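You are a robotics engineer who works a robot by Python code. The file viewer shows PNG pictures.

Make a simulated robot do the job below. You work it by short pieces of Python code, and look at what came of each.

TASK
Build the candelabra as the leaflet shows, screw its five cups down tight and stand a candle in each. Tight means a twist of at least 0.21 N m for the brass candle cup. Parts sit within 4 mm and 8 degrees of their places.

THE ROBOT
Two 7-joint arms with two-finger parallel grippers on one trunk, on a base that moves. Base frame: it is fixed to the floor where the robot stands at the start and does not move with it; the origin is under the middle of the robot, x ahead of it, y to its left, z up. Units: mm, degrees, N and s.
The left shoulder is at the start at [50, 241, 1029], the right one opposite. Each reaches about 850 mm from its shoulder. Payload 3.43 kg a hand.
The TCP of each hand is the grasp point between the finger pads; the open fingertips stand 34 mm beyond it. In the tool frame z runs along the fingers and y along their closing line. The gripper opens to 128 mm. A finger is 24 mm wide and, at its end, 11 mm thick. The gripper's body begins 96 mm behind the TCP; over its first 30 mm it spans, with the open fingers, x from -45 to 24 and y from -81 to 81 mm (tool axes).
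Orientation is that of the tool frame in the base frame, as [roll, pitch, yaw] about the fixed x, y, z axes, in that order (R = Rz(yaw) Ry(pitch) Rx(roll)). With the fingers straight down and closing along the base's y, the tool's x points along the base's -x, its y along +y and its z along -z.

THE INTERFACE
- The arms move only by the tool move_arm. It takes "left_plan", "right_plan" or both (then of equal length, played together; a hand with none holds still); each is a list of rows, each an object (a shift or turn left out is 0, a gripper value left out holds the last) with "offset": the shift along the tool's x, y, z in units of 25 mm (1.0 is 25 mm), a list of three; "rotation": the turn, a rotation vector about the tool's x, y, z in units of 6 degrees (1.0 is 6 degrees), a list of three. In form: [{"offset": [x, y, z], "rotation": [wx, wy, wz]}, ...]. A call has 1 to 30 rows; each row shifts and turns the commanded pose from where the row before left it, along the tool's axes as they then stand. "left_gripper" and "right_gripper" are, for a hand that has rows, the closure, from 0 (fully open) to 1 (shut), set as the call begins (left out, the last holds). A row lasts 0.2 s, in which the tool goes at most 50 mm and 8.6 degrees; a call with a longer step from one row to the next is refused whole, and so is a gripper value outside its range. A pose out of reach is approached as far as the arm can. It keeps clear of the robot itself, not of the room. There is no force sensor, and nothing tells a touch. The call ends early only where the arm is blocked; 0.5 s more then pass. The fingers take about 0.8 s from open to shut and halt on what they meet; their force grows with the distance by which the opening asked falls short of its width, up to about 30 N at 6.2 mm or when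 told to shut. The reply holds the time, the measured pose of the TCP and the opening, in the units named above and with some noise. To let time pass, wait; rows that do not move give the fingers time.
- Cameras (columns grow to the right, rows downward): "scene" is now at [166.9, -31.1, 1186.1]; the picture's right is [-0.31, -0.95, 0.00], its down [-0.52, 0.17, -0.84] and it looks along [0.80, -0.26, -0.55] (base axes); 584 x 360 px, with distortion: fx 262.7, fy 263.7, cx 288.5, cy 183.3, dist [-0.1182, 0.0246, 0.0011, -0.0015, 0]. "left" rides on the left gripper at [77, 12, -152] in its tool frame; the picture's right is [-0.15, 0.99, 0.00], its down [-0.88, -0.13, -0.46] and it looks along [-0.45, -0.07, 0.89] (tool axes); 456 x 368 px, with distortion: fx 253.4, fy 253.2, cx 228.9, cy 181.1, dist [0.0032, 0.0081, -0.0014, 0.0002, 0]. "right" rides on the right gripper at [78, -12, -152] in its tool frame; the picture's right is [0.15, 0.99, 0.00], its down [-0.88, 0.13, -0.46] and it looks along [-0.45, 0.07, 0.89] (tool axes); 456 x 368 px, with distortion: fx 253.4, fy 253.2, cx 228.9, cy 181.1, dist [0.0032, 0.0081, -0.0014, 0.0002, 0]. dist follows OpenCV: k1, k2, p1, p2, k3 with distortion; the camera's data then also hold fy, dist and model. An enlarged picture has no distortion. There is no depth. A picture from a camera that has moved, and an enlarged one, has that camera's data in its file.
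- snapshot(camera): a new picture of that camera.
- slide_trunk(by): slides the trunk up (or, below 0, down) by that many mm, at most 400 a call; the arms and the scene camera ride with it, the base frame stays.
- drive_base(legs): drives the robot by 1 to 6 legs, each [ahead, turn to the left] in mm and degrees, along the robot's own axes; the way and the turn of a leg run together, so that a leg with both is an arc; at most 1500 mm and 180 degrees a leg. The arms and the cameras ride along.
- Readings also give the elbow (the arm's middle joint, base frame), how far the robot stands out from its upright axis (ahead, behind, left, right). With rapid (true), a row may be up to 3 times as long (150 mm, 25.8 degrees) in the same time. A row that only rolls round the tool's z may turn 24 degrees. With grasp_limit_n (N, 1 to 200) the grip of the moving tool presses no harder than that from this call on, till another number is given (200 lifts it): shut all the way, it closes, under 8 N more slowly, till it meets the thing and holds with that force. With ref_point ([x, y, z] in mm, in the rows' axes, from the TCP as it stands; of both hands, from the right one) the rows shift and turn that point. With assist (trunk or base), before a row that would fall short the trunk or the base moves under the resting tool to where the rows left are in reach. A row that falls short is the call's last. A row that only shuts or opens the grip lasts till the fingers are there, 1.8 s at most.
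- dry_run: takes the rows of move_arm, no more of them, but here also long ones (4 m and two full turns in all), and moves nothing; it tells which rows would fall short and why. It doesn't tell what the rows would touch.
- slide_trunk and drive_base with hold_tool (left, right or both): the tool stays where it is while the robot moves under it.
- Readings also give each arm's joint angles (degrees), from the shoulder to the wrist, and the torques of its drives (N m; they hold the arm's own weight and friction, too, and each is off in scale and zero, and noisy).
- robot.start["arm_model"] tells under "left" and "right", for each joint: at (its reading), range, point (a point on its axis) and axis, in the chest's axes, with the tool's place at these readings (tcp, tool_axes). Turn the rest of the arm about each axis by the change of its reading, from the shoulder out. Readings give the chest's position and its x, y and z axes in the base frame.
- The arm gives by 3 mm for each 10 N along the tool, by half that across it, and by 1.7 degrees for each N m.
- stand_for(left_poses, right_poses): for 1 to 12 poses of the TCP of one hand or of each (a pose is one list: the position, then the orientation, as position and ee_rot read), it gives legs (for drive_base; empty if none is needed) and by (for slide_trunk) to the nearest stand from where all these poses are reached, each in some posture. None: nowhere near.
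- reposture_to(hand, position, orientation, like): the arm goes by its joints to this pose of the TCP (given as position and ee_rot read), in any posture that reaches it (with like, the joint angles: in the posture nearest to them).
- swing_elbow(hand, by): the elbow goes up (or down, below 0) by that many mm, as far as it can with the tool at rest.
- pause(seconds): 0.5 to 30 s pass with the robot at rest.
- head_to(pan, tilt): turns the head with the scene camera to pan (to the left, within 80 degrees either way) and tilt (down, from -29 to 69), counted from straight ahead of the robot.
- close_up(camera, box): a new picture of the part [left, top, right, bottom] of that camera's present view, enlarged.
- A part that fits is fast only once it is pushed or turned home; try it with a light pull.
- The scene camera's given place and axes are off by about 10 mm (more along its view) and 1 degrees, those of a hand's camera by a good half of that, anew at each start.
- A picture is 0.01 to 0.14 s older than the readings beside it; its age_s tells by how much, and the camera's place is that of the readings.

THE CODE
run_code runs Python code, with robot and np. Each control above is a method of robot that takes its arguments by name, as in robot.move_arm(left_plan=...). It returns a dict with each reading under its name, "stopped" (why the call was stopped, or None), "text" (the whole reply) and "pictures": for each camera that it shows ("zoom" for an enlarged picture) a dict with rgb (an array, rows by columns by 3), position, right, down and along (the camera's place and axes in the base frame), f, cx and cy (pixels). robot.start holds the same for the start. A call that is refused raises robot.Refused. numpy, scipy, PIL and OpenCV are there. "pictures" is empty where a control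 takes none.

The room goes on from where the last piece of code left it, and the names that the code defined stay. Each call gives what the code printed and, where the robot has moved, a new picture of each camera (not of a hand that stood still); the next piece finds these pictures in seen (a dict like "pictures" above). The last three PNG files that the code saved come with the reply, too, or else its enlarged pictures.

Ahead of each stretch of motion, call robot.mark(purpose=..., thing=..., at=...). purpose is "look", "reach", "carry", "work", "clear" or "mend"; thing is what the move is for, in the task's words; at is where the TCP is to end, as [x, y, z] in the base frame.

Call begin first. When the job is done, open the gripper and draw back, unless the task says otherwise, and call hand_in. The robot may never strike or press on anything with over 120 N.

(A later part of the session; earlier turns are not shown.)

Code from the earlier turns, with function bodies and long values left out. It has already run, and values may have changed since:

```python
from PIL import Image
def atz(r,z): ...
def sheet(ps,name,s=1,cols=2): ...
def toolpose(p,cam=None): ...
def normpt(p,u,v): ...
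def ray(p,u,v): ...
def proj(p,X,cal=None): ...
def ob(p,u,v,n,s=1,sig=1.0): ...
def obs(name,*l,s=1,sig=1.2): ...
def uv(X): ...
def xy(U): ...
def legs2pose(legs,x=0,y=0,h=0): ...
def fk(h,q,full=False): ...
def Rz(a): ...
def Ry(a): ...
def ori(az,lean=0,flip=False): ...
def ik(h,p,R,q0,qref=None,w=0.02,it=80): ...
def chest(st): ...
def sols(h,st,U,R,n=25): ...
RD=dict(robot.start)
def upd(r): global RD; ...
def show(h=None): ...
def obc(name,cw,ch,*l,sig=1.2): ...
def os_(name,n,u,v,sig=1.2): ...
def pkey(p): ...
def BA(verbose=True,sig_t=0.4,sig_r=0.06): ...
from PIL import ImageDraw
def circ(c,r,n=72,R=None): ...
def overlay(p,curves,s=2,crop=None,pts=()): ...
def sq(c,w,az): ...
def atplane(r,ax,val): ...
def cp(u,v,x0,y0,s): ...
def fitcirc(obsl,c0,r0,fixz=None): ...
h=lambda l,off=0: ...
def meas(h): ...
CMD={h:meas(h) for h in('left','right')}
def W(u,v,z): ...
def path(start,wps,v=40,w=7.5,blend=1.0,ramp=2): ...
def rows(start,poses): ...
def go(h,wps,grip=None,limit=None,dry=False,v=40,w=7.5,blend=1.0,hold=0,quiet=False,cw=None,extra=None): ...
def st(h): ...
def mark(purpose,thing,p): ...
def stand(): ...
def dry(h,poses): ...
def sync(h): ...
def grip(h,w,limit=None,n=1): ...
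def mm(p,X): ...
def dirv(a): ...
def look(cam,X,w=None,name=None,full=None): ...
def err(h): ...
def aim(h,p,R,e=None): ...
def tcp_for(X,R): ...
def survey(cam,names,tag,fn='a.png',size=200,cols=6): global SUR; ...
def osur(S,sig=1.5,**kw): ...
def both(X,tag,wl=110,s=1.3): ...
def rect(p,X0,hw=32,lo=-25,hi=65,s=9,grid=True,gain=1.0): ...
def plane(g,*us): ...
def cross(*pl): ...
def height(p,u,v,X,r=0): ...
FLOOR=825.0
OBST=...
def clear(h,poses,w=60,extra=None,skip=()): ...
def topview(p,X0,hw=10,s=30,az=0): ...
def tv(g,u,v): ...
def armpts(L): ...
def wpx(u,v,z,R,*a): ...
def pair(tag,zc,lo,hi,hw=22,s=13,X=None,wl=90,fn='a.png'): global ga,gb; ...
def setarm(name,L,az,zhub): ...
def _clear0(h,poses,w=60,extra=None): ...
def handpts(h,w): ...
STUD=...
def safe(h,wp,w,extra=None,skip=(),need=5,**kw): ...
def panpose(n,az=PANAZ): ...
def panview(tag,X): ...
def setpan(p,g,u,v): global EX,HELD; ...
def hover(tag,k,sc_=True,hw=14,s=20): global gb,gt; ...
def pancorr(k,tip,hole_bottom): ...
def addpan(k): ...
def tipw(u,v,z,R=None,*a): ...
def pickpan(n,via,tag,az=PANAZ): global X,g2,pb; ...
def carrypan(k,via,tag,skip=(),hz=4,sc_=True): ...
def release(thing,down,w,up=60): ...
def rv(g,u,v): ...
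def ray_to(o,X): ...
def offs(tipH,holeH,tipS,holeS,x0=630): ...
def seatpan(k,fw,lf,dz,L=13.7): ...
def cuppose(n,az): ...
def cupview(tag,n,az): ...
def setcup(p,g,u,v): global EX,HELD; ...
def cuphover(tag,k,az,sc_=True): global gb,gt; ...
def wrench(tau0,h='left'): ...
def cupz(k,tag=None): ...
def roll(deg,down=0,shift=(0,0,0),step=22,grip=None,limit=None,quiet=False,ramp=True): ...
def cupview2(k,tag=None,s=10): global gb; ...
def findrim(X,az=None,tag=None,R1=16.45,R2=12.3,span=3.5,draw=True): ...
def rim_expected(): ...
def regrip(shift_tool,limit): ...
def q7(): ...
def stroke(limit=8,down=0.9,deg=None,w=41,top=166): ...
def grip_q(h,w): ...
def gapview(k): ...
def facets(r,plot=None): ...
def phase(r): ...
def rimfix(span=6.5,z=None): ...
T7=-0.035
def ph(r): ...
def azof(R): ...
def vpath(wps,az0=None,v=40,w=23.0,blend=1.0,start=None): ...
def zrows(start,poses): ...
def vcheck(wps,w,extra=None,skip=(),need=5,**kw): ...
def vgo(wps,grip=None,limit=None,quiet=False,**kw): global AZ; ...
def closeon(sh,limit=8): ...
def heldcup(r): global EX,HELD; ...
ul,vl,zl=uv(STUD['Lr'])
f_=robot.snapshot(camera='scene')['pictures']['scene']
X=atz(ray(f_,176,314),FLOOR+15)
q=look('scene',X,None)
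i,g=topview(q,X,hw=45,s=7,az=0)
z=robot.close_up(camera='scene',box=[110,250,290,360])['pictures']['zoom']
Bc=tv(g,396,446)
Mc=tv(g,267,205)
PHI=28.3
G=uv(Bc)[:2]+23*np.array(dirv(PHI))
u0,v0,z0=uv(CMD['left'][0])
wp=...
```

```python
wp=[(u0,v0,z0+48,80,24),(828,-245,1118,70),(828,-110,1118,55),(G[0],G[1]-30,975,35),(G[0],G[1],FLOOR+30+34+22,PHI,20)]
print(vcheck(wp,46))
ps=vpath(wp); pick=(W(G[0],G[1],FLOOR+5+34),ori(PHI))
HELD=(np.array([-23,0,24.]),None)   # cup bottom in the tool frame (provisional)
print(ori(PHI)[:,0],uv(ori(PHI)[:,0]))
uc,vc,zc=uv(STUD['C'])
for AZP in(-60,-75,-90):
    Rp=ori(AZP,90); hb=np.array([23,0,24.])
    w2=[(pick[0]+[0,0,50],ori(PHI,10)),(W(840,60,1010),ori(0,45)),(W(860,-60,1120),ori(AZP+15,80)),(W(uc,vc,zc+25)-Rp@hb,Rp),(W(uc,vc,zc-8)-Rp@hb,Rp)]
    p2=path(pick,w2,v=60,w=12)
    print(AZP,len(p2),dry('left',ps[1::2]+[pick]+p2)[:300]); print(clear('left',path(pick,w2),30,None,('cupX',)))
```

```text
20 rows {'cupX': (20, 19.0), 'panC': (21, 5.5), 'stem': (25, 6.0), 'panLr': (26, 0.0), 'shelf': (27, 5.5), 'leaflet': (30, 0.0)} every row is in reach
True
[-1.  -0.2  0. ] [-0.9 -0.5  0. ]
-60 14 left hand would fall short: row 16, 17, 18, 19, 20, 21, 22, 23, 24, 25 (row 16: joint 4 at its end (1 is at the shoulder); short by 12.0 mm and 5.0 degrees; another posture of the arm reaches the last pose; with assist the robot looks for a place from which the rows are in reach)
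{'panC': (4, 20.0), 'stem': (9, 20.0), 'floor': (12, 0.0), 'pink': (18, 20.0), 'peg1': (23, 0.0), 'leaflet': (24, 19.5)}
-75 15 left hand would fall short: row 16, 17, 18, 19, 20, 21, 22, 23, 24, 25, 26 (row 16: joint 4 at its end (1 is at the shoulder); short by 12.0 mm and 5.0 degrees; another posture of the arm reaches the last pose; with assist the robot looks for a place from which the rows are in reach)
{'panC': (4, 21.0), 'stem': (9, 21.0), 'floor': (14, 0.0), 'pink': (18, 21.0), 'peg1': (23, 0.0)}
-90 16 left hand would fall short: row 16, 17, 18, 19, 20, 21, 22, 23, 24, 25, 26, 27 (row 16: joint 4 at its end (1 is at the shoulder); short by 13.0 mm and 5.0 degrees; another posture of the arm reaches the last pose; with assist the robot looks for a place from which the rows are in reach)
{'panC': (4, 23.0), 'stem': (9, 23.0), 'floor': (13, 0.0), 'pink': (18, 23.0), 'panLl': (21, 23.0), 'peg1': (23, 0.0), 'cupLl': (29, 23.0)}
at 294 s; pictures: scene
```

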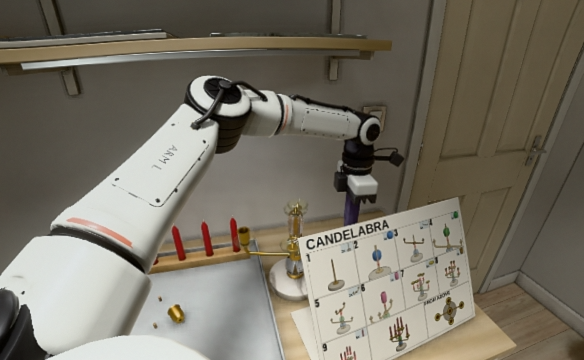

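```python
for AZP in(-70,-80,-90):
    Rp=ori(AZP,90); hb=np.array([23,0,24.])
    w2=[(pick[0]+[0,0,50],ori(PHI-10,0)),(W(865,70,1010),ori(-35,20)),(W(880,-50,1120),ori(AZP+8,65)),(W(uc,vc,zc+25)-Rp@hb,Rp),(W(uc,vc,zc-8)-Rp@hb,Rp)]
    p2=path(pick,w2,v=70,w=14)
    print(AZP,len(p2),dry('left',ps[1::2]+[pick]+p2)[:300]); print(len(path(pick,w2)),clear('left',path(pick,w2),30,None,('cupX',)))
```

```text
-70 13 every row is in reach
23 {'panC': (4, 22.0), 'stem': (9, 22.0), 'floor': (12, 0.0), 'pink': (18, 22.0), 'peg1': (23, 0.0)}
-80 14 every row is in reach
23 {'panC': (4, 22.0), 'stem': (9, 22.0), 'floor': (14, 0.0), 'pink': (18, 22.0), 'peg1': (23, 0.0)}
-90 14 every row is in reach
24 {'panC': (4, 23.0), 'stem': (9, 23.0), 'floor': (14, 0.0), 'pink': (18, 23.0), 'panLl': (21, 23.0), 'peg1': (23, 0.0), 'cupLl': (29, 23.0)}
at 294 s; pictures: scene
```

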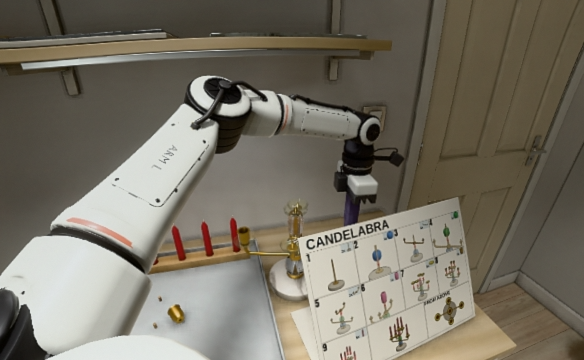

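```python
STUD['Lr']=W(841.9,-303.3,964.5)
mark('mend','fallen second cup',W(G[0],G[1],FLOOR+39))
vgo(wp,grip=48)
X=W(G[0]-4,G[1]-2,FLOOR+15); p=look('left',X,90,'fall_l'); i,gl=topview(p,X,hw=32,s=10,az=PHI)
sheet([i],'a.png',1,1)
```

```text
left t 298.1 uv [836.2 131.1 909.6] err [ 2.   1.2 -1.4] [0.22, -0.05, 0.11] w 48.3 elb [ 638.9  351.  1092.4] chest z 1219.1 
   q [-50.7, 48.6, 60.1, 116.5, 68.2, -102.3, 79.8] tau [0.41, 5.04, 6.0, 2.25, 0.07, 0.18, -0.05]
a.png cell 640 640
at 298 s; pictures: scene, left, a.png
```

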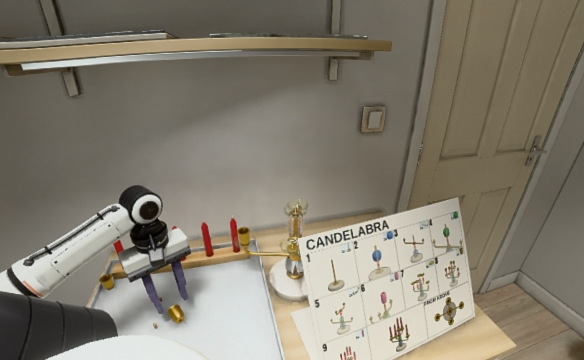

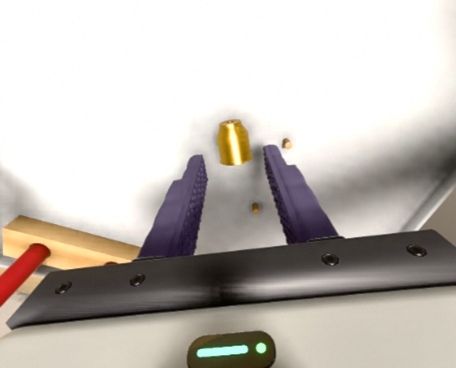

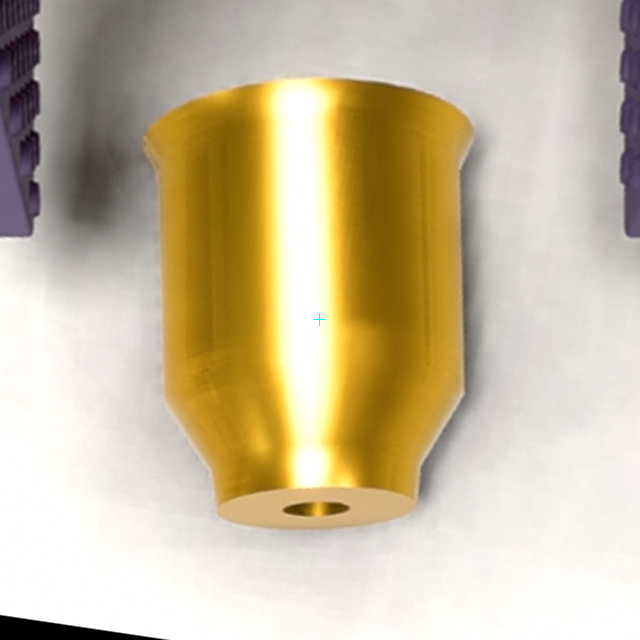

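```python
Bc=tv(gl,317,509); PHI=29.4; G=uv(Bc)[:2]+23*np.array(dirv(PHI)); print(uv(Bc),G)
wp=[(G[0]-1.2,G[1]-0.7,FLOOR+6+34+8,PHI,16),(G[0]-1.2,G[1]-0.7,FLOOR+6+34+1,PHI,6)]
assert vcheck(wp,48,skip=('cupX',),need=3)
vgo(wp)
t,R=meas('left'); X=t+R@[0,0,25]; p=look('left',X,90,'fall_l2'); t,R=toolpose(p); X=t+R@[0,0,t[2]-FLOOR-15]; i,gl=topview(p,X,hw=32,s=10,az=PHI); print(uv(t))
sheet([i],'a.png',1,1)
```

```text
[813.4 119.2 840. ] [833.4 130.4]
6 rows {'floor': (7, 5.0), 'peg1': (12, 5.0)} every row is in reach
left t 299.5 uv [833.3 131.9 864.6] err [ 1.   2.1 -1.4] [0.0, -0.41, -0.09] w 48.3 elb [ 626.7  351.7 1080. ] chest z 1219.1 
   q [-49.9, 46.2, 52.6, 114.8, 63.2, -95.7, 80.0] tau [0.77, 4.96, 5.52, 2.9, 0.02, 0.2, -0.05]
[833.3 130.  865.4]
a.png cell 640 640
at 299 s; pictures: scene, left, a.png
```

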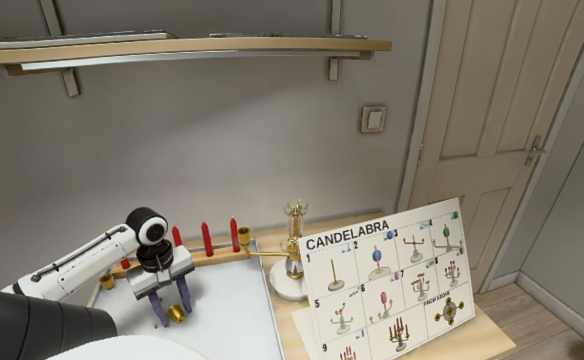

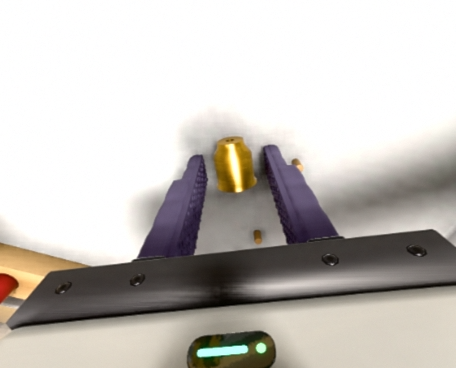

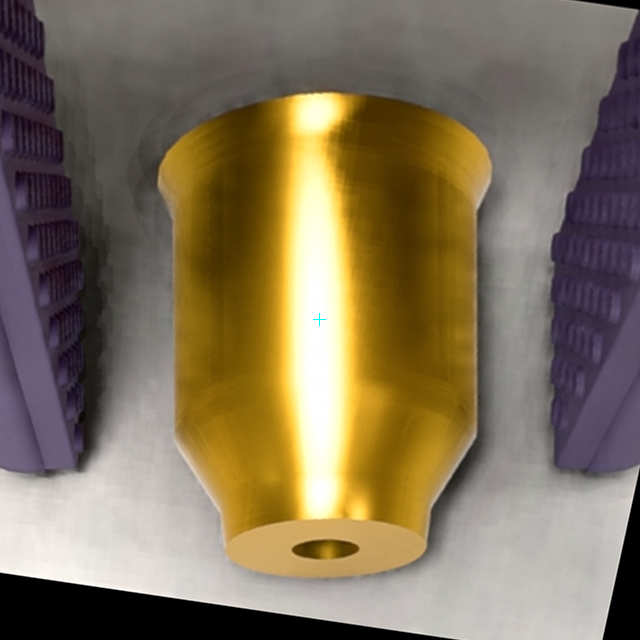

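```python
grip('left',0,limit=22)
t,R=meas('left'); X=t+R@[0,0,25]; p=look('left',X,90,'fall_l3'); t,R=toolpose(p); X=t+R@[0,0,25.3]; i,gl=topview(p,X,hw=32,s=10,az=PHI); print(uv(t))
sheet([i],'a.png',1,1)
```

```text
left t 301.6 uv [833.2 131.8 864.6] err [ 0.9  2.1 -1.4] [0.0, -0.41, 0.01] w 30.0 elb [ 626.7  351.7 1080. ] chest z 1219.1 
   q [-49.9, 46.2, 52.6, 114.8, 63.2, -95.7, 80.0] tau [0.63, 5.48, 5.64, 2.98, 0.1, 0.14, -0.04]
[833.2 130.  865.3]
a.png cell 640 640
at 302 s; pictures: scene, left, a.png
```

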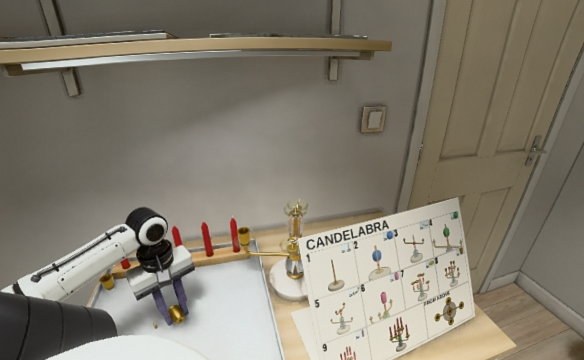

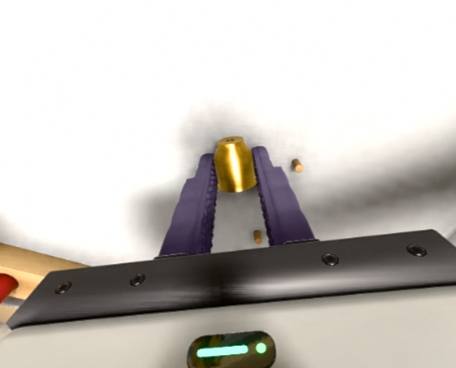

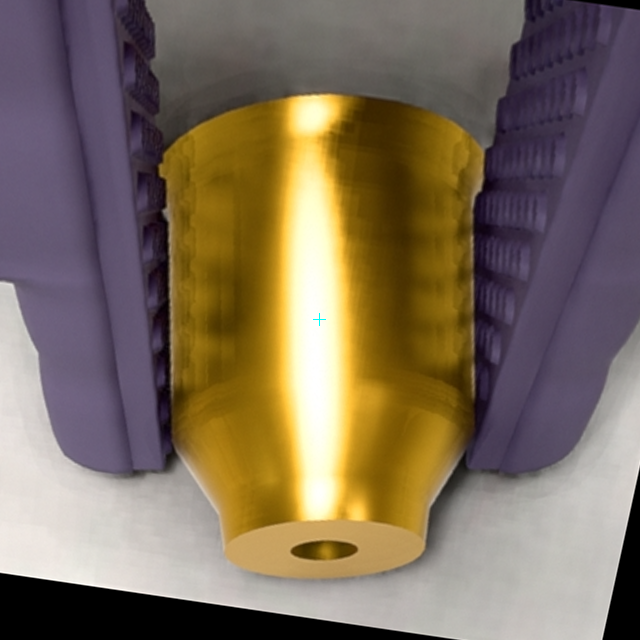

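```python
del OBST['cupX']
hb=np.array([23.3,-0.4,24.4]); HELD=(hb,None); AZP=-80; Rp=ori(AZP,90)
EX=hb+np.r_[circ([0,0,0],10,12),circ([0,0,11],15,16),circ([0,0,36],16.5,16)][:,[2,1,0]]*[-1,1,1]
p0,R0=CMD['left']
w2=[(p0+[0,0,45],ori(PHI-10,0),22),(W(865,70,1010),ori(-35,20)),(W(880,-50,1125),ori(AZP+8,68)),(W(uc,vc+12,zc+36)-Rp@hb,Rp,30),(W(uc,vc,zc+20)-Rp@hb,Rp,14),(W(uc,vc,zc+7)-Rp@hb,Rp,7)]
safe('left',w2,30,EX,skip=('stem',),v=36)
mark('mend','fallen second cup',W(uc,vc,zc-8)-Rp@hb)
go('left',w2,v=36)
pair('c2C',STUD['C'][2]+10,STUD['C'][2]-20,STUD['C'][2]+50,hw=24,s=11,X=np.r_[STUD['C'][:2],0],wl=100)
```

```text
27 rows {'floor': (4, 0.0), 'panC': (8, 26.0), 'peg1': (21, 0.0), 'pink': (22, 26.0)} every row is in reach
left t 307.3 uv [ 878.9 -155.1 1090.8] err [ 0.6  1.6 -2. ] [0.06, -0.08, 0.01] w 30.0 elb [610.  223.9 954.4] chest z 1217.7 
   q [-12.5, 28.6, 45.2, 112.7, 97.1, -51.8, -51.0] tau [7.33, 6.38, 3.59, 5.26, 1.25, 1.02, -0.03]
a.png cell 528 770
at 307 s; pictures: scene, left, a.png
```

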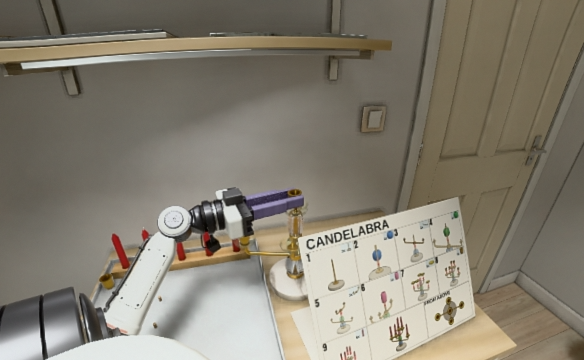

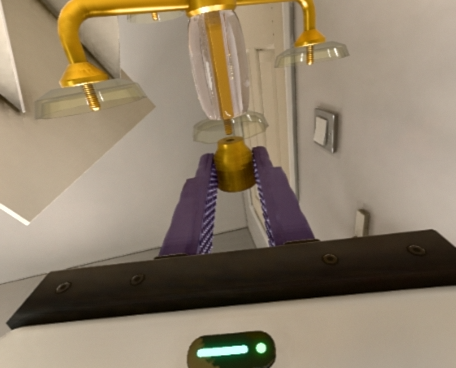

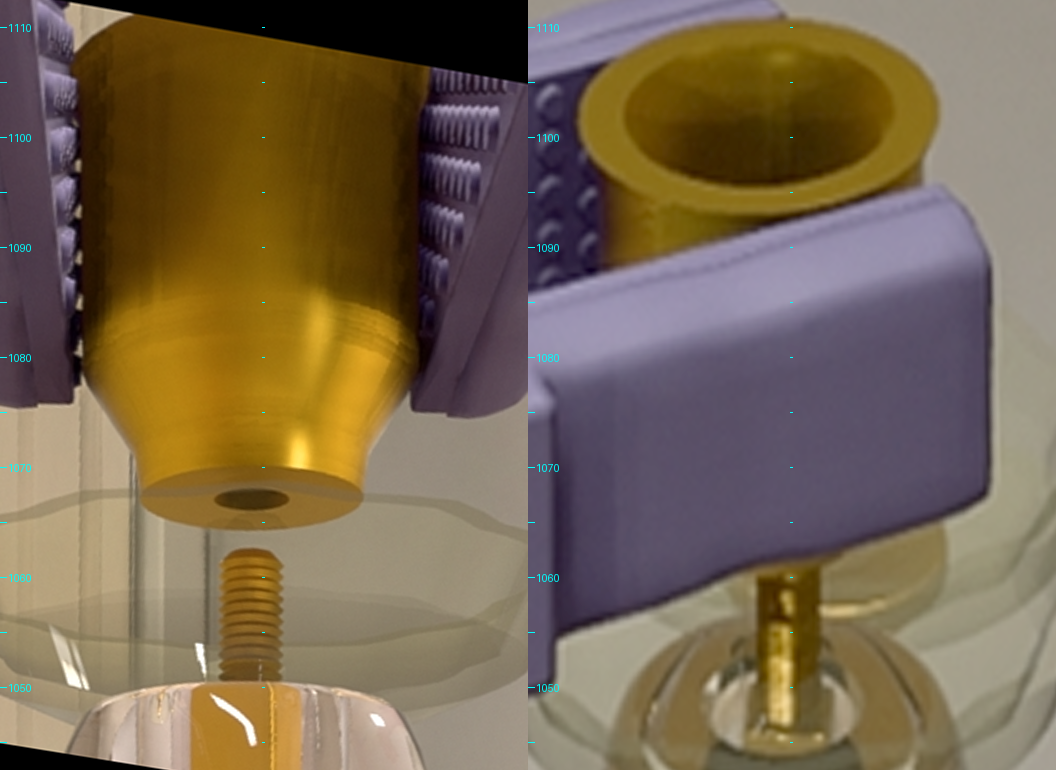

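```python
X=np.r_[STUD['C'][:2],0]; q=look('scene',X+[0,0,1075],None); j,gb=rect(q,X,hw=22,lo=1045,hi=1112,s=16,gain=1.3)
t,R=meas('left'); print(R.T@[0,0,1],gb['e']@R)
I=Image.fromarray(j); D=ImageDraw.Draw(I)
def rp(g,P):
    P=np.atleast_2d(P); o=g['o']; n=g['d']; k=((g['X0']-o)@n)/((P-o)@n); Q=o+(P-o)*k[:,None]
    return np.c_[((Q-g['X0'])@g['e']+g['hw'])*g['s']-.5,(g['hi']-(Q[:,2]-g['X0'][2]))*g['s']-.5]
c0=X-2.8*gb['e']+[0,0,1102.2]
for P in(circ(c0,16.45),circ(c0-[0,0,36.3],10)): D.point([tuple(x) for x in rp(gb,P)],fill='#00ffff')
I.save('a.png')
```

```text
[-1.  0. -0.] [-0.  -0.4  0.9]
at 307 s; pictures: a.png
```

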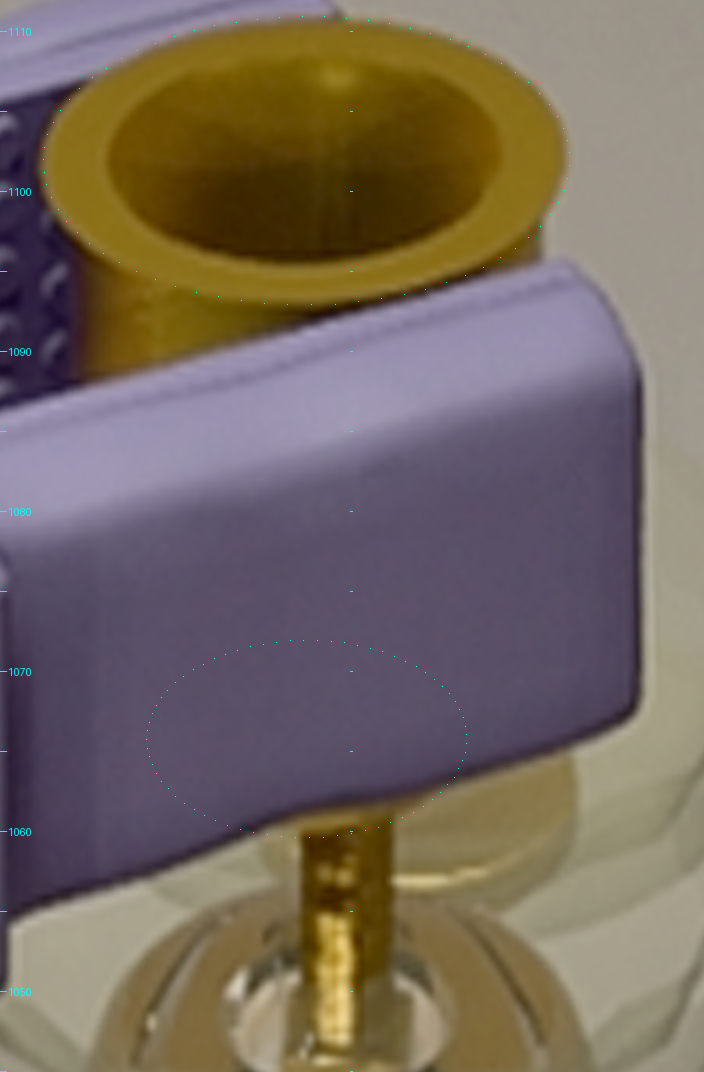

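```python
p0,R0=CMD['left']; cb=p0+R0@hb; Rp=ori(AZP,88.6); cb=cb+R0[:,2]*2.0
go('left',[(cb-[0,0,1]-Rp@hb,Rp),(cb-[0,0,3]-Rp@hb,Rp)],v=2,blend=0)
pair('c2C2',STUD['C'][2]+12,STUD['C'][2]-20,STUD['C'][2]+50,hw=24,s=12,X=X,wl=100)
```

```text
left t 308.2 uv [ 880.5 -159.  1086.7] err [ 1.8  0.2 -3.7] [-0.19, 0.1, -0.09] w 30.0 elb [617.3 227.6 961.8] chest z 1217.7 
   q [-12.5, 29.6, 44.4, 112.5, 96.0, -51.7, -49.6] tau [6.95, 6.41, 4.15, 5.03, 1.27, 0.98, -0.06]
a.png cell 576 840
at 308 s; pictures: scene, left, a.png
```

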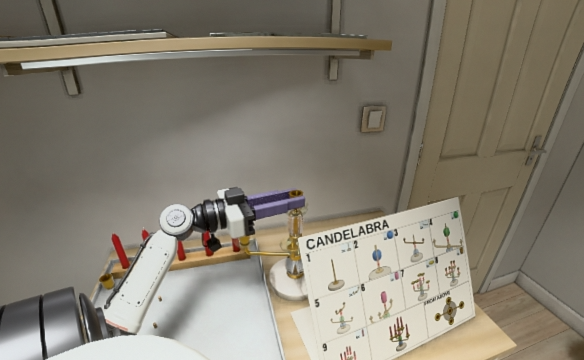

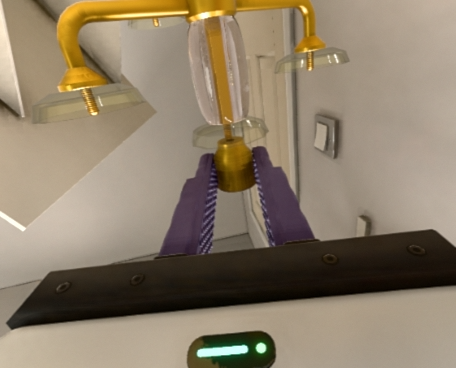

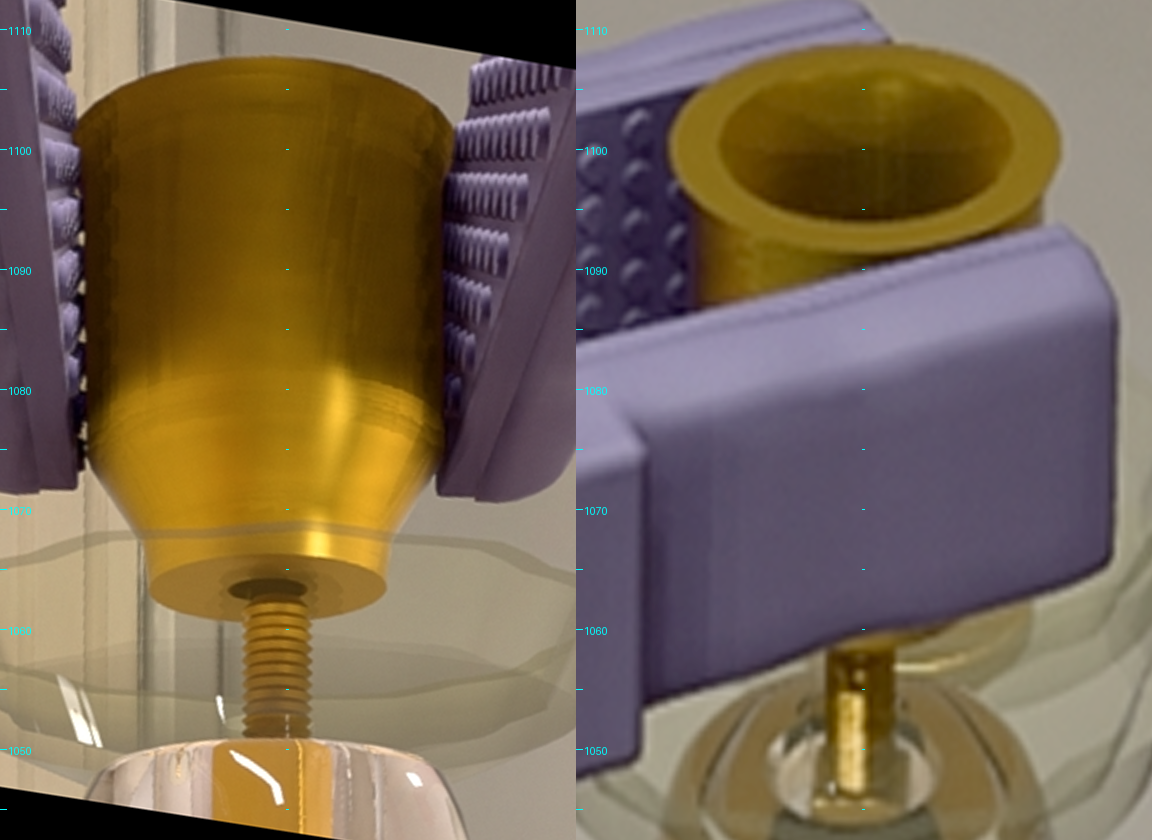

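```python
p0,R0=CMD['left']
go('left',[(p0+R0@[0,-0.9,-0.9],R0)],v=2,blend=0)
pair('c2C3',STUD['C'][2]+12,STUD['C'][2]-20,STUD['C'][2]+50,hw=24,s=12,X=X,wl=100)
```

```text
left t 308.8 uv [ 877.7 -158.  1087.9] err [-0.1  0.5 -2.5] [-0.2, 0.06, 0.11] w 30.0 elb [615.4 229.1 957.2] chest z 1217.7 
   q [-12.7, 29.5, 44.5, 112.8, 95.8, -51.6, -49.4] tau [6.76, 6.25, 3.71, 5.39, 1.25, 1.16, -0.07]
a.png cell 576 840
at 309 s; pictures: scene, a.png
```

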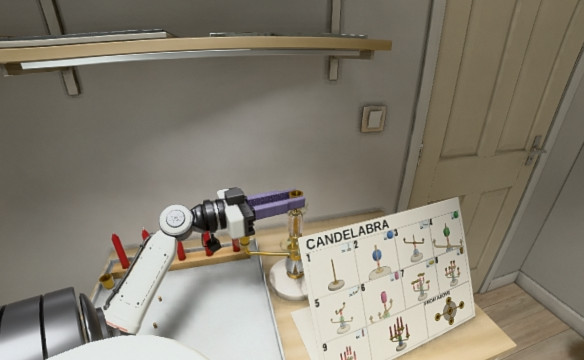

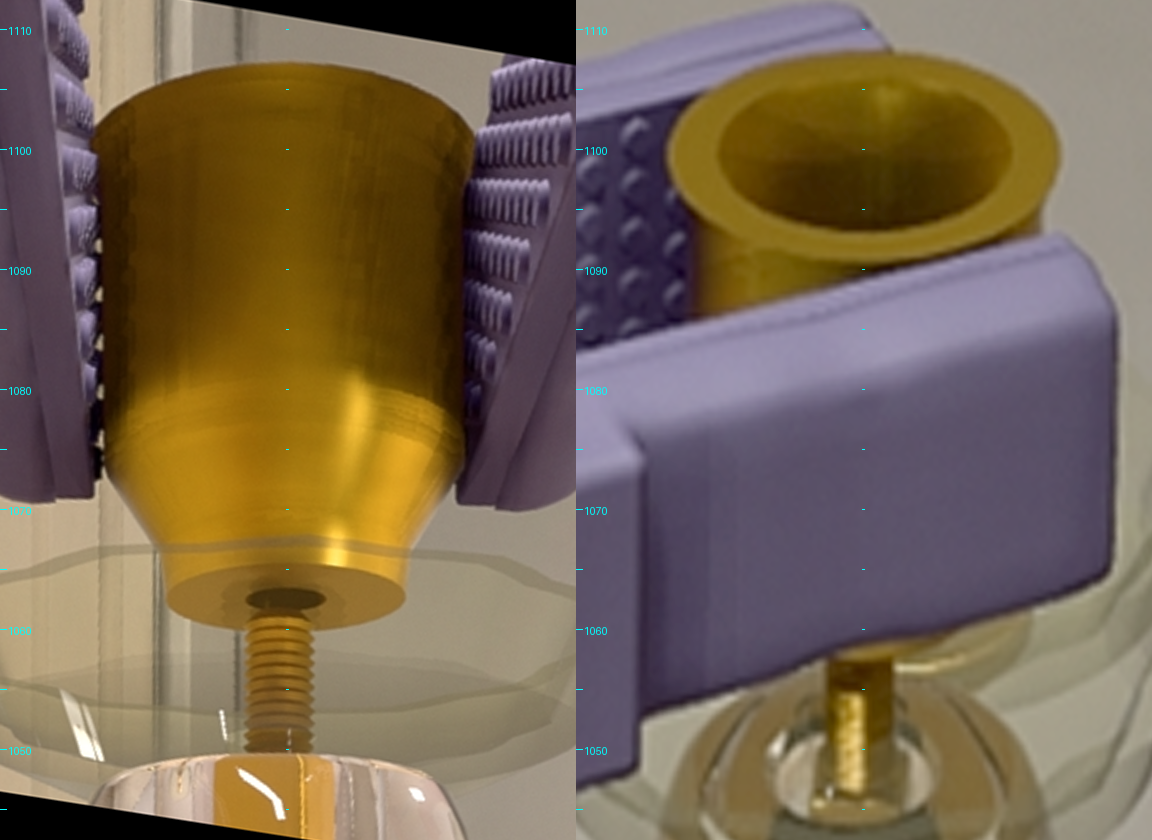

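```python
tau0=np.array(RD['left_joint torques']); p0,R0=CMD['left']
go('left',[(p0+R0@[0,0.3,0]-[0,0,5],R0)],v=1.7,blend=0); print(wrench(tau0))
pair('c2C4',STUD['C'][2]+10,STUD['C'][2]-20,STUD['C'][2]+50,hw=24,s=12,X=X,wl=100)
```

```text
left t 309.7 uv [ 878.9 -157.8 1081.8] err [ 0.9  0.7 -3.6] [-0.1, 0.06, 0.01] w 30.0 elb [614.1 225.2 955.7] chest z 1217.7 
   q [-12.7, 28.9, 44.4, 112.4, 96.1, -51.7, -50.5] tau [7.15, 6.48, 3.47, 5.29, 1.26, 1.04, -0.01]
(array([0.2, 0.9, 0.2]), 0.06)
a.png cell 576 840
at 310 s; pictures: scene, left, a.png
```

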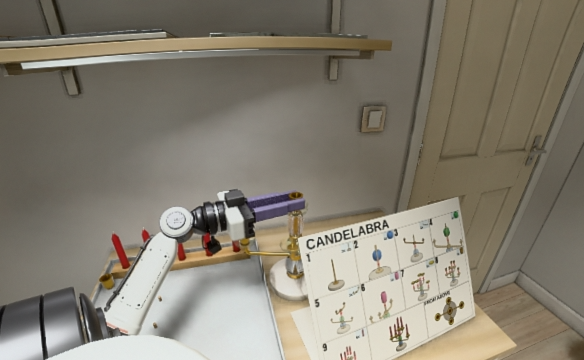

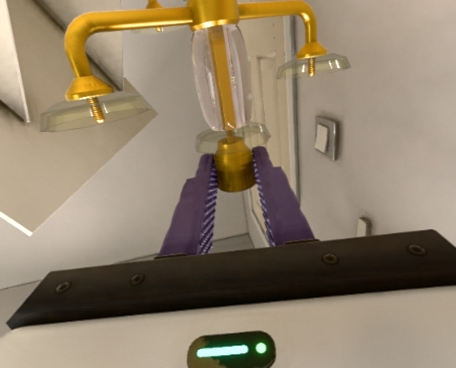

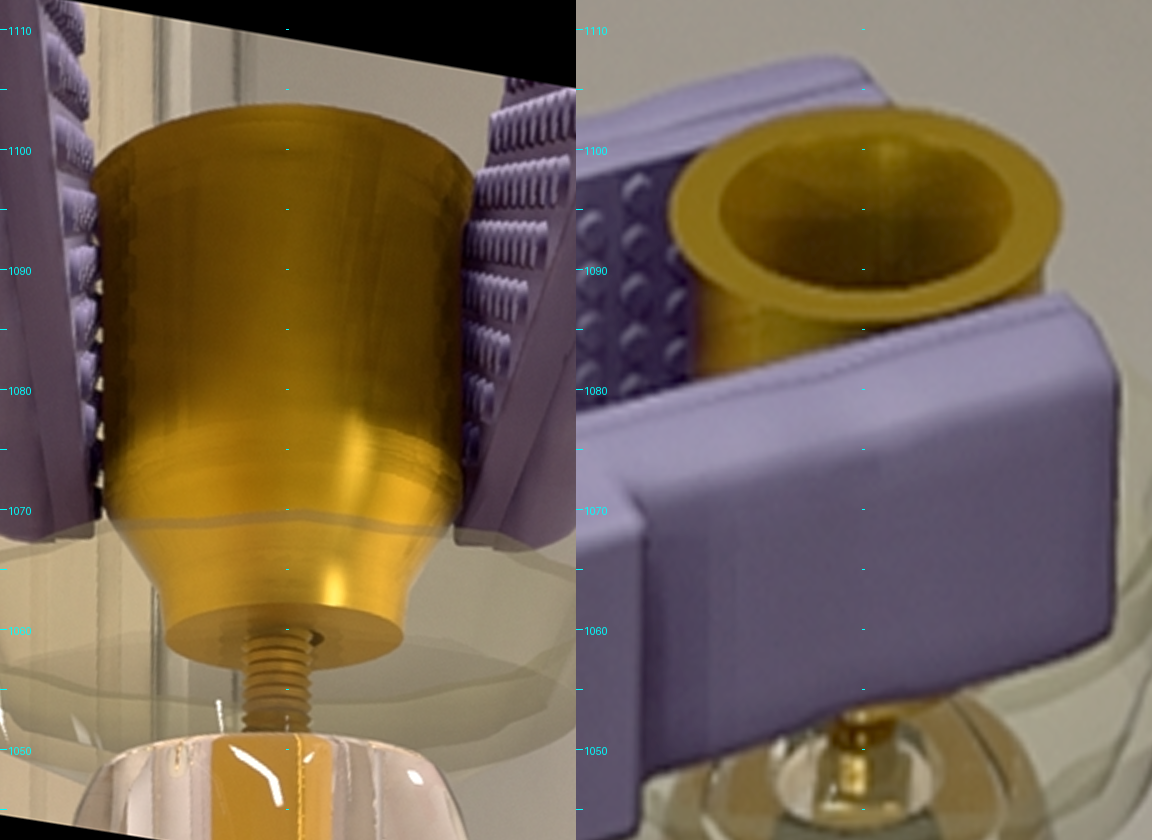

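```python
p0,R0=CMD['left']
go('left',[(p0+R0@[0,0.2,0]-[0,0,4.6],R0)],v=1.6,blend=0); print(wrench(tau0))
pair('c2C5',STUD['C'][2]+8,STUD['C'][2]-20,STUD['C'][2]+50,hw=24,s=12,X=X,wl=100)
```

```text
left t 310.5 uv [ 878.8 -157.8 1079.5] err [ 0.6  0.6 -1.3] [-0.2, 0.03, 0.11] w 30.0 elb [610.  221.5 954.4] chest z 1217.8 
   q [-12.7, 28.5, 44.3, 112.1, 96.4, -51.7, -51.3] tau [6.54, 5.79, 2.68, 4.59, 0.99, 0.74, -0.06]
(array([-0. ,  2.1,  2. ]), 0.01)
a.png cell 576 840
at 311 s; pictures: scene, left, a.png
```

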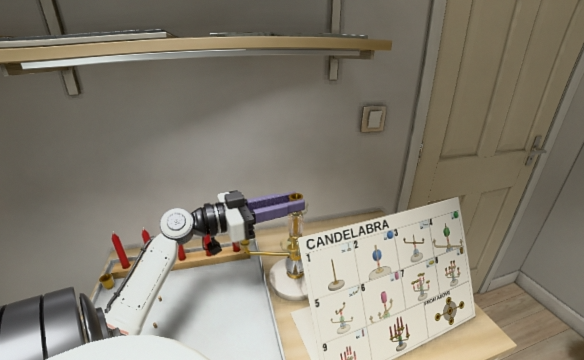

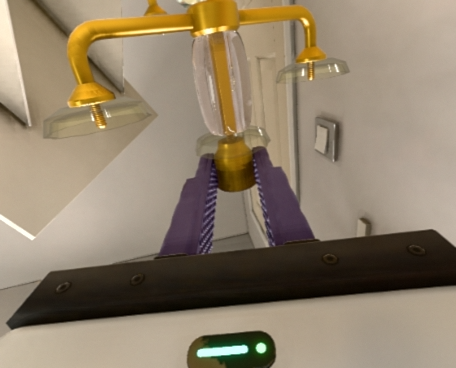

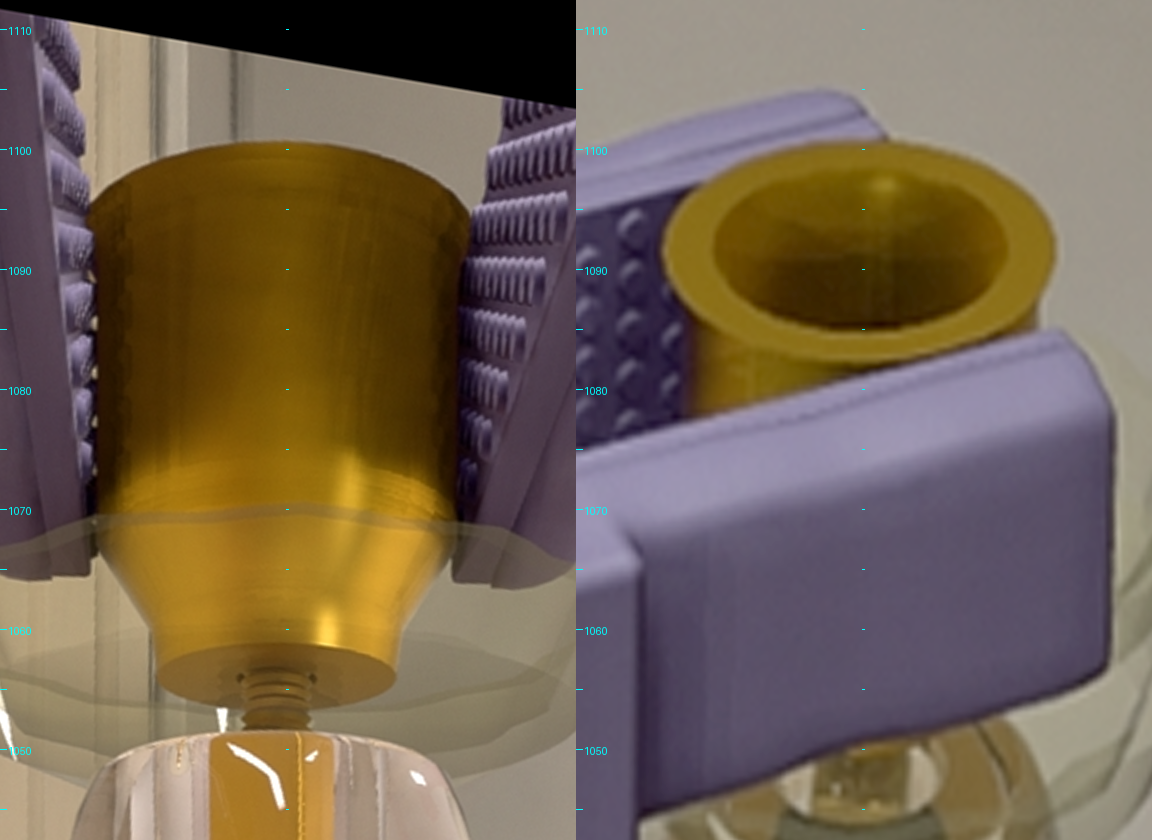

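```python
OBST['cupC']=(uc,vc,16.5,1092,1056)
def tipat(u,v,z,R,*a): return (W(u,v,z)-34*R[:,2],R,*a)
p0,R0=CMD['left']; tp=uv(p0+34*R0[:,2]); print(tp)
w3=[tipat(uc+1,vc-6,1084,ori(-80,70)),tipat(uc,vc-2,1080,ori(-76,35)),tipat(uc,vc,1073,ori(-66,0))]
safe('left',w3,56,skip=('stem',),w_=None) if False else None
ps=path(CMD['left'],w3,w=7.5); print(len(ps),clear('left',ps,56,None,('stem',)),dry('left',ps))
```

```text
[ 884.1 -191.9 1080. ]
15 {'panC': (7, 0.0), 'shelf': (10, 11.5), 'cupC': (11, 0.0), 'pink': (22, 0.0)} every row is in reach
at 311 s; pictures: scene
```

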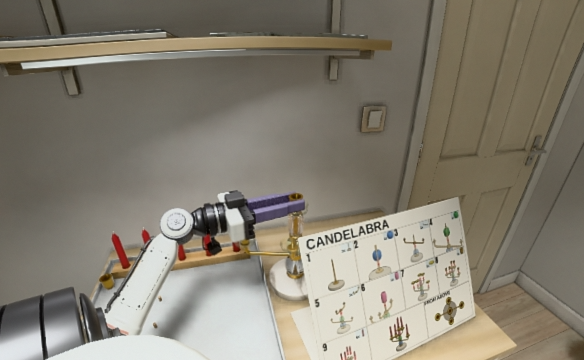

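```python
w3=[tipat(uc+1,vc-6,1082,ori(-80,70)),tipat(uc,vc-2,1077,ori(-76,35)),tipat(uc,vc,1070,ori(-66,0))]
ps=path(CMD['left'],w3,w=7); print(len(ps),clear('left',ps,56,None,('stem',)),dry('left',ps))
mark('mend','second cup: grip it from above',w3[-1][0])
grip_q('left',56); r=go('left',w3,w=7); AZ=-66
r=rimfix(span=6); print(uv(r['X']),r['tool'],r['tool2'],r['k'])
sheet([r['im'],cupview2('C',s=7)],'a.png')
```

```text
15 {'panC': (7, 11.5), 'cupC': (11, 0.0), 'shelf': (13, 12.0), 'pink': (22, 0.0)} every row is in reach
left t 314.8 uv [ 882.3 -179.6 1101.9] err [ 0.2  1.1 -2.1] [0.03, -0.2, -0.19] w 56.3 elb [ 761.9   94.3 1365.9] chest z 1217.7 
   q [-38.9, 129.1, 30.1, 77.3, 122.2, -82.7, 3.9] tau [17.7, 4.91, 5.08, -2.2, -0.07, 0.2, -0.01]
[ 883.1 -179.8 1091.3] [-0.7  0.3 11. ] [-1.3  0.2 12.3] 0.9995699912087105
a.png cell 476 560
at 315 s; pictures: scene, left, a.png
```

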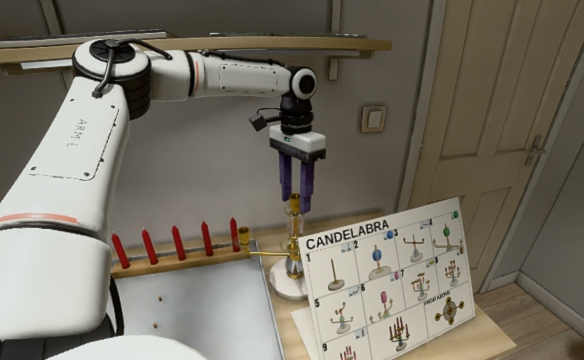

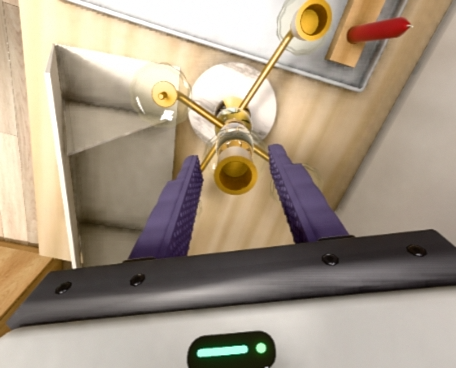

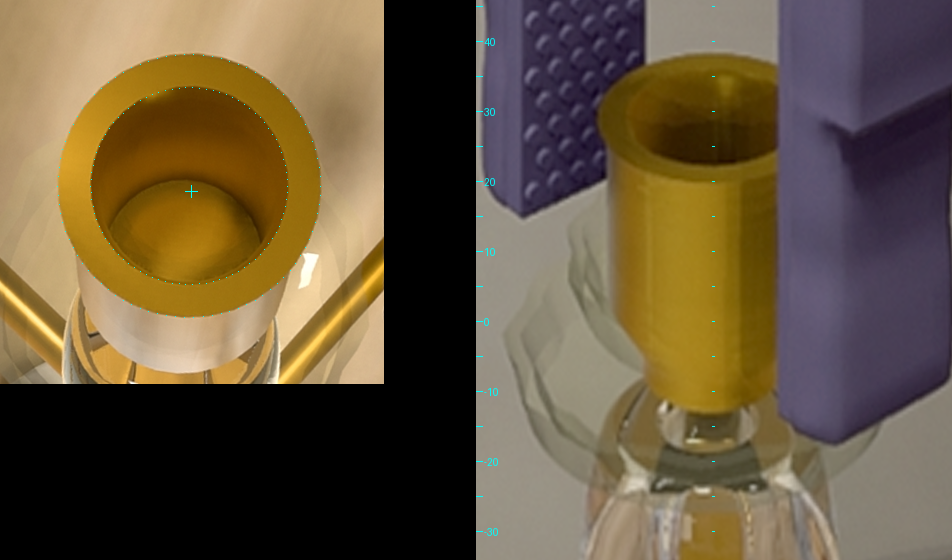

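```python
tau0=np.array(RD['left_joint torques'])
def turn(limit=8,down=0.9,deg=None,z=None):
    r=rimfix(z=z); sh=np.r_[r['tool2'][:2],0]; print('rim',r['tool'],r['tool2'],'k %.3f'%r['k'],end=' ')
    if np.linalg.norm(sh)>0.9:
        p0,R0=CMD['left']; p1=p0+R0@(sh*0.8)
        upd(robot.move_arm(left_plan=rows(CMD['left'],[(p1,R0)])+[{}]*3,left_gripper=1.0,grasp_limit_n=limit)); CMD['left']=(p1,R0)
    else: upd(robot.move_arm(left_plan=[{}],left_gripper=1.0,grasp_limit_n=limit))
    w0=RD['left_width']
    roll(deg or q7()+166,down,step=23.5,quiet=True); print('t',RD['t'],'w',w0,RD['left_width'],'q7',q7(),'F',wrench(tau0),'T %.2f'%(T7-RD['left_joint torques'][6]),'z',RD['left_position'][2])
mark('work','second cup: screw it down',CMD['left'][0]-[0,0,4])
roll(-(166-q7()),step=23.5,grip=41,quiet=True); turn()
sheet([cupview2('C',s=9)],'a.png',1,1)
```

```text
rim [ 0.5  1.8 11. ] [ 0.1  1.8 11.8] k 1.002 t 322.2 w 30.5 30.5 q7 -156.7 F (array([ 0.1, -1.4,  0.4]), 0.02) T -0.05 z 1102.8
a.png cell 612 720
at 322 s; pictures: scene, left, a.png
```

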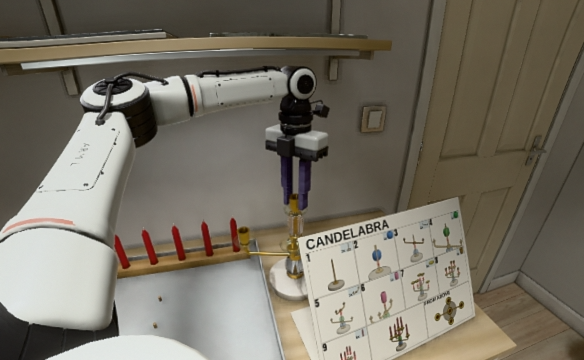

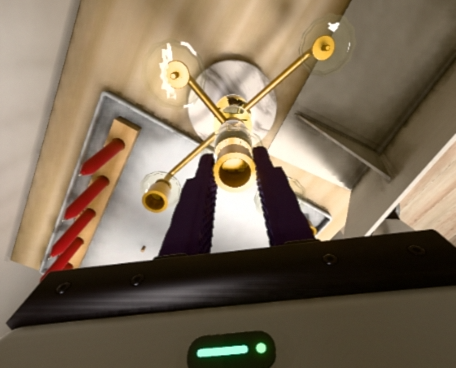

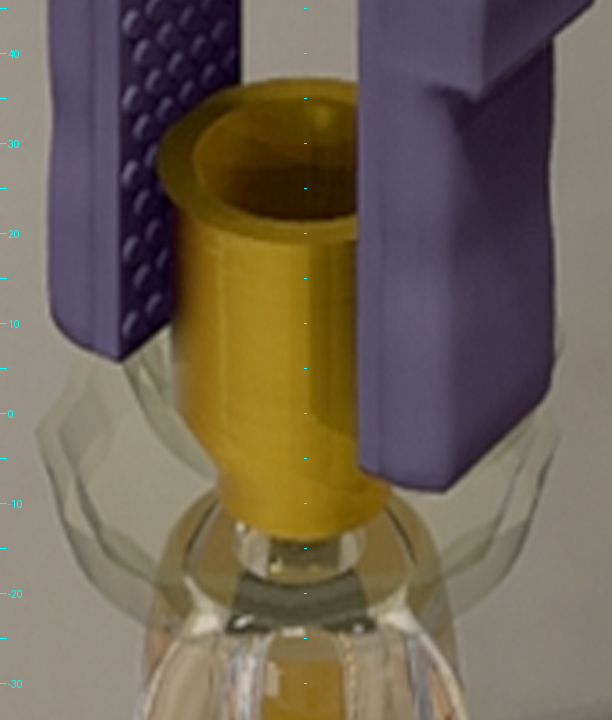

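```python
L=[]
for i in range(3):
    grip_q('left',41); roll(-(166-q7()),step=23.5,quiet=True); turn(); L.append(cupview2('C',s=7))
    if T7-RD['left_joint torques'][6]>0.1: break
sheet(L,'a.png',1,3)
```

```text
rim [ 0.5 -1.9 11. ] [ 0.8 -1.9 10.4] k 1.010 t 331.7 w 30.1 29.4 q7 -157.3 F (array([-2.8,  0.9, -1.3]), -0.05) T 0.02 z 1099.8
rim [-0.6  0.2 11. ] [-0.7  0.2 11.3] k 1.005 t 340.5 w 30.4 29.8 q7 -157.9 F (array([-0.5, -2.8,  0.4]), -0.01) T -0.02 z 1098.3
rim [-1.7  0.7 11. ] [-1.5  0.7 10.7] k 1.009 t 349.1 w 30.2 29.8 q7 -158.0 F (array([ 0.6, -2.5,  3. ]), -0.06) T 0.04 z 1096.8
a.png cell 476 560
at 349 s; pictures: scene, left, a.png
```

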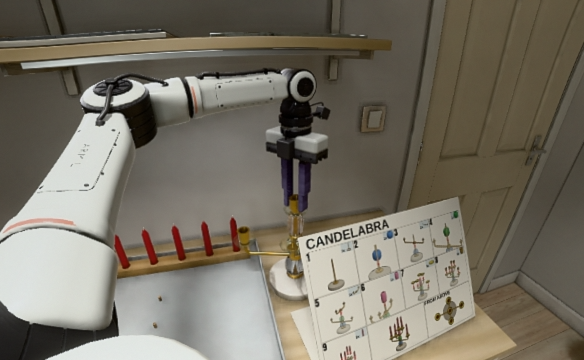

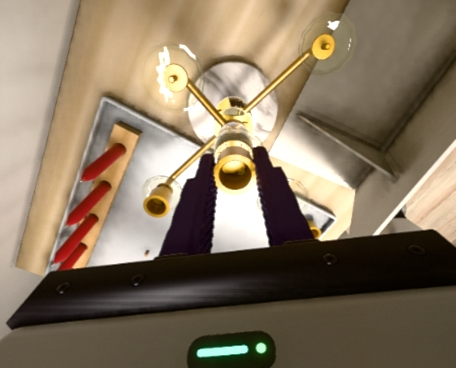

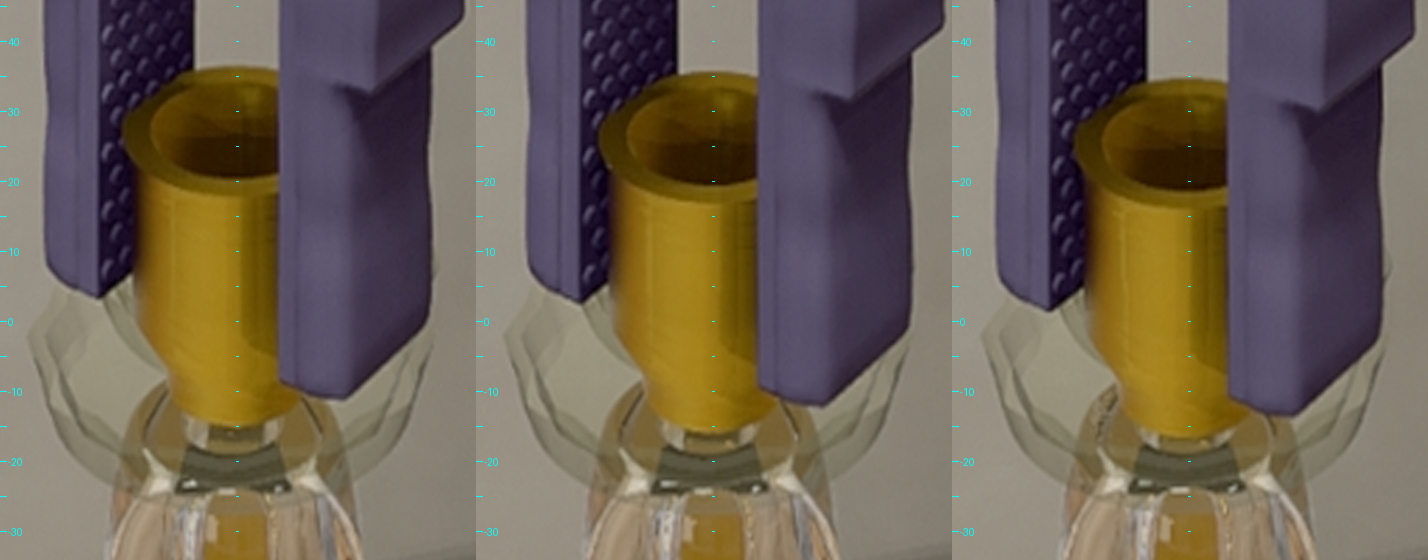

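```python
def Tq(): return T7-RD['left_joint torques'][6]
def lastgrip(up=1.2):
    grip_q('left',41); roll(-(166-q7()),down=-up,step=23.5,quiet=True)
    r=rimfix(); sh=np.r_[r['tool2'][:2],0]; print('rim',r['tool'],r['tool2'],'k %.3f'%r['k'])
    p0,R0=CMD['left']; p1=p0+R0@(sh*0.8) if np.linalg.norm(sh)>0.9 else p0
    upd(robot.move_arm(left_plan=rows(CMD['left'],[(p1,R0)])+[{}]*(3 if np.linalg.norm(sh)>0.9 else 0),left_gripper=1.0,grasp_limit_n=200)); CMD['left']=(p1,R0)
    rep()
def rep():
    r=rimfix(); print('t',RD['t'],'q7',q7(),'w',RD['left_width'],'T %.2f'%Tq(),'F',wrench(tau0)[0],'phase',ph(r),'rim',r['tool2'])
def llview():
    X=W(922,-55,965.3); q=look('scene',X+[0,0,5],None); return rect(q,X,hw=34,lo=-34,hi=46,s=7,gain=1.2)[0]
i0=llview()
lastgrip(); roll(130,0.35,step=22,quiet=True); rep()
sheet([cupview2('C',s=7),i0,llview()],'a.png',1,3)
```

```text
rim [ 0.7 -0.2 11. ] [ 0.4 -0.2 11.7] k 1.003
t 354.1 q7 158.8 w 29.8 T -0.02 F [0.2 0.2 0.5] phase -0.1 rim [ 1.4 -0.1 10.5]
t 356.1 q7 33.5 w 29.7 T 0.11 F [ 5.  -3.6 -0.1] phase 0.2 rim [ 1.1  0.3 11.1]
a.png cell 476 560
at 356 s; pictures: scene, left, a.png
```

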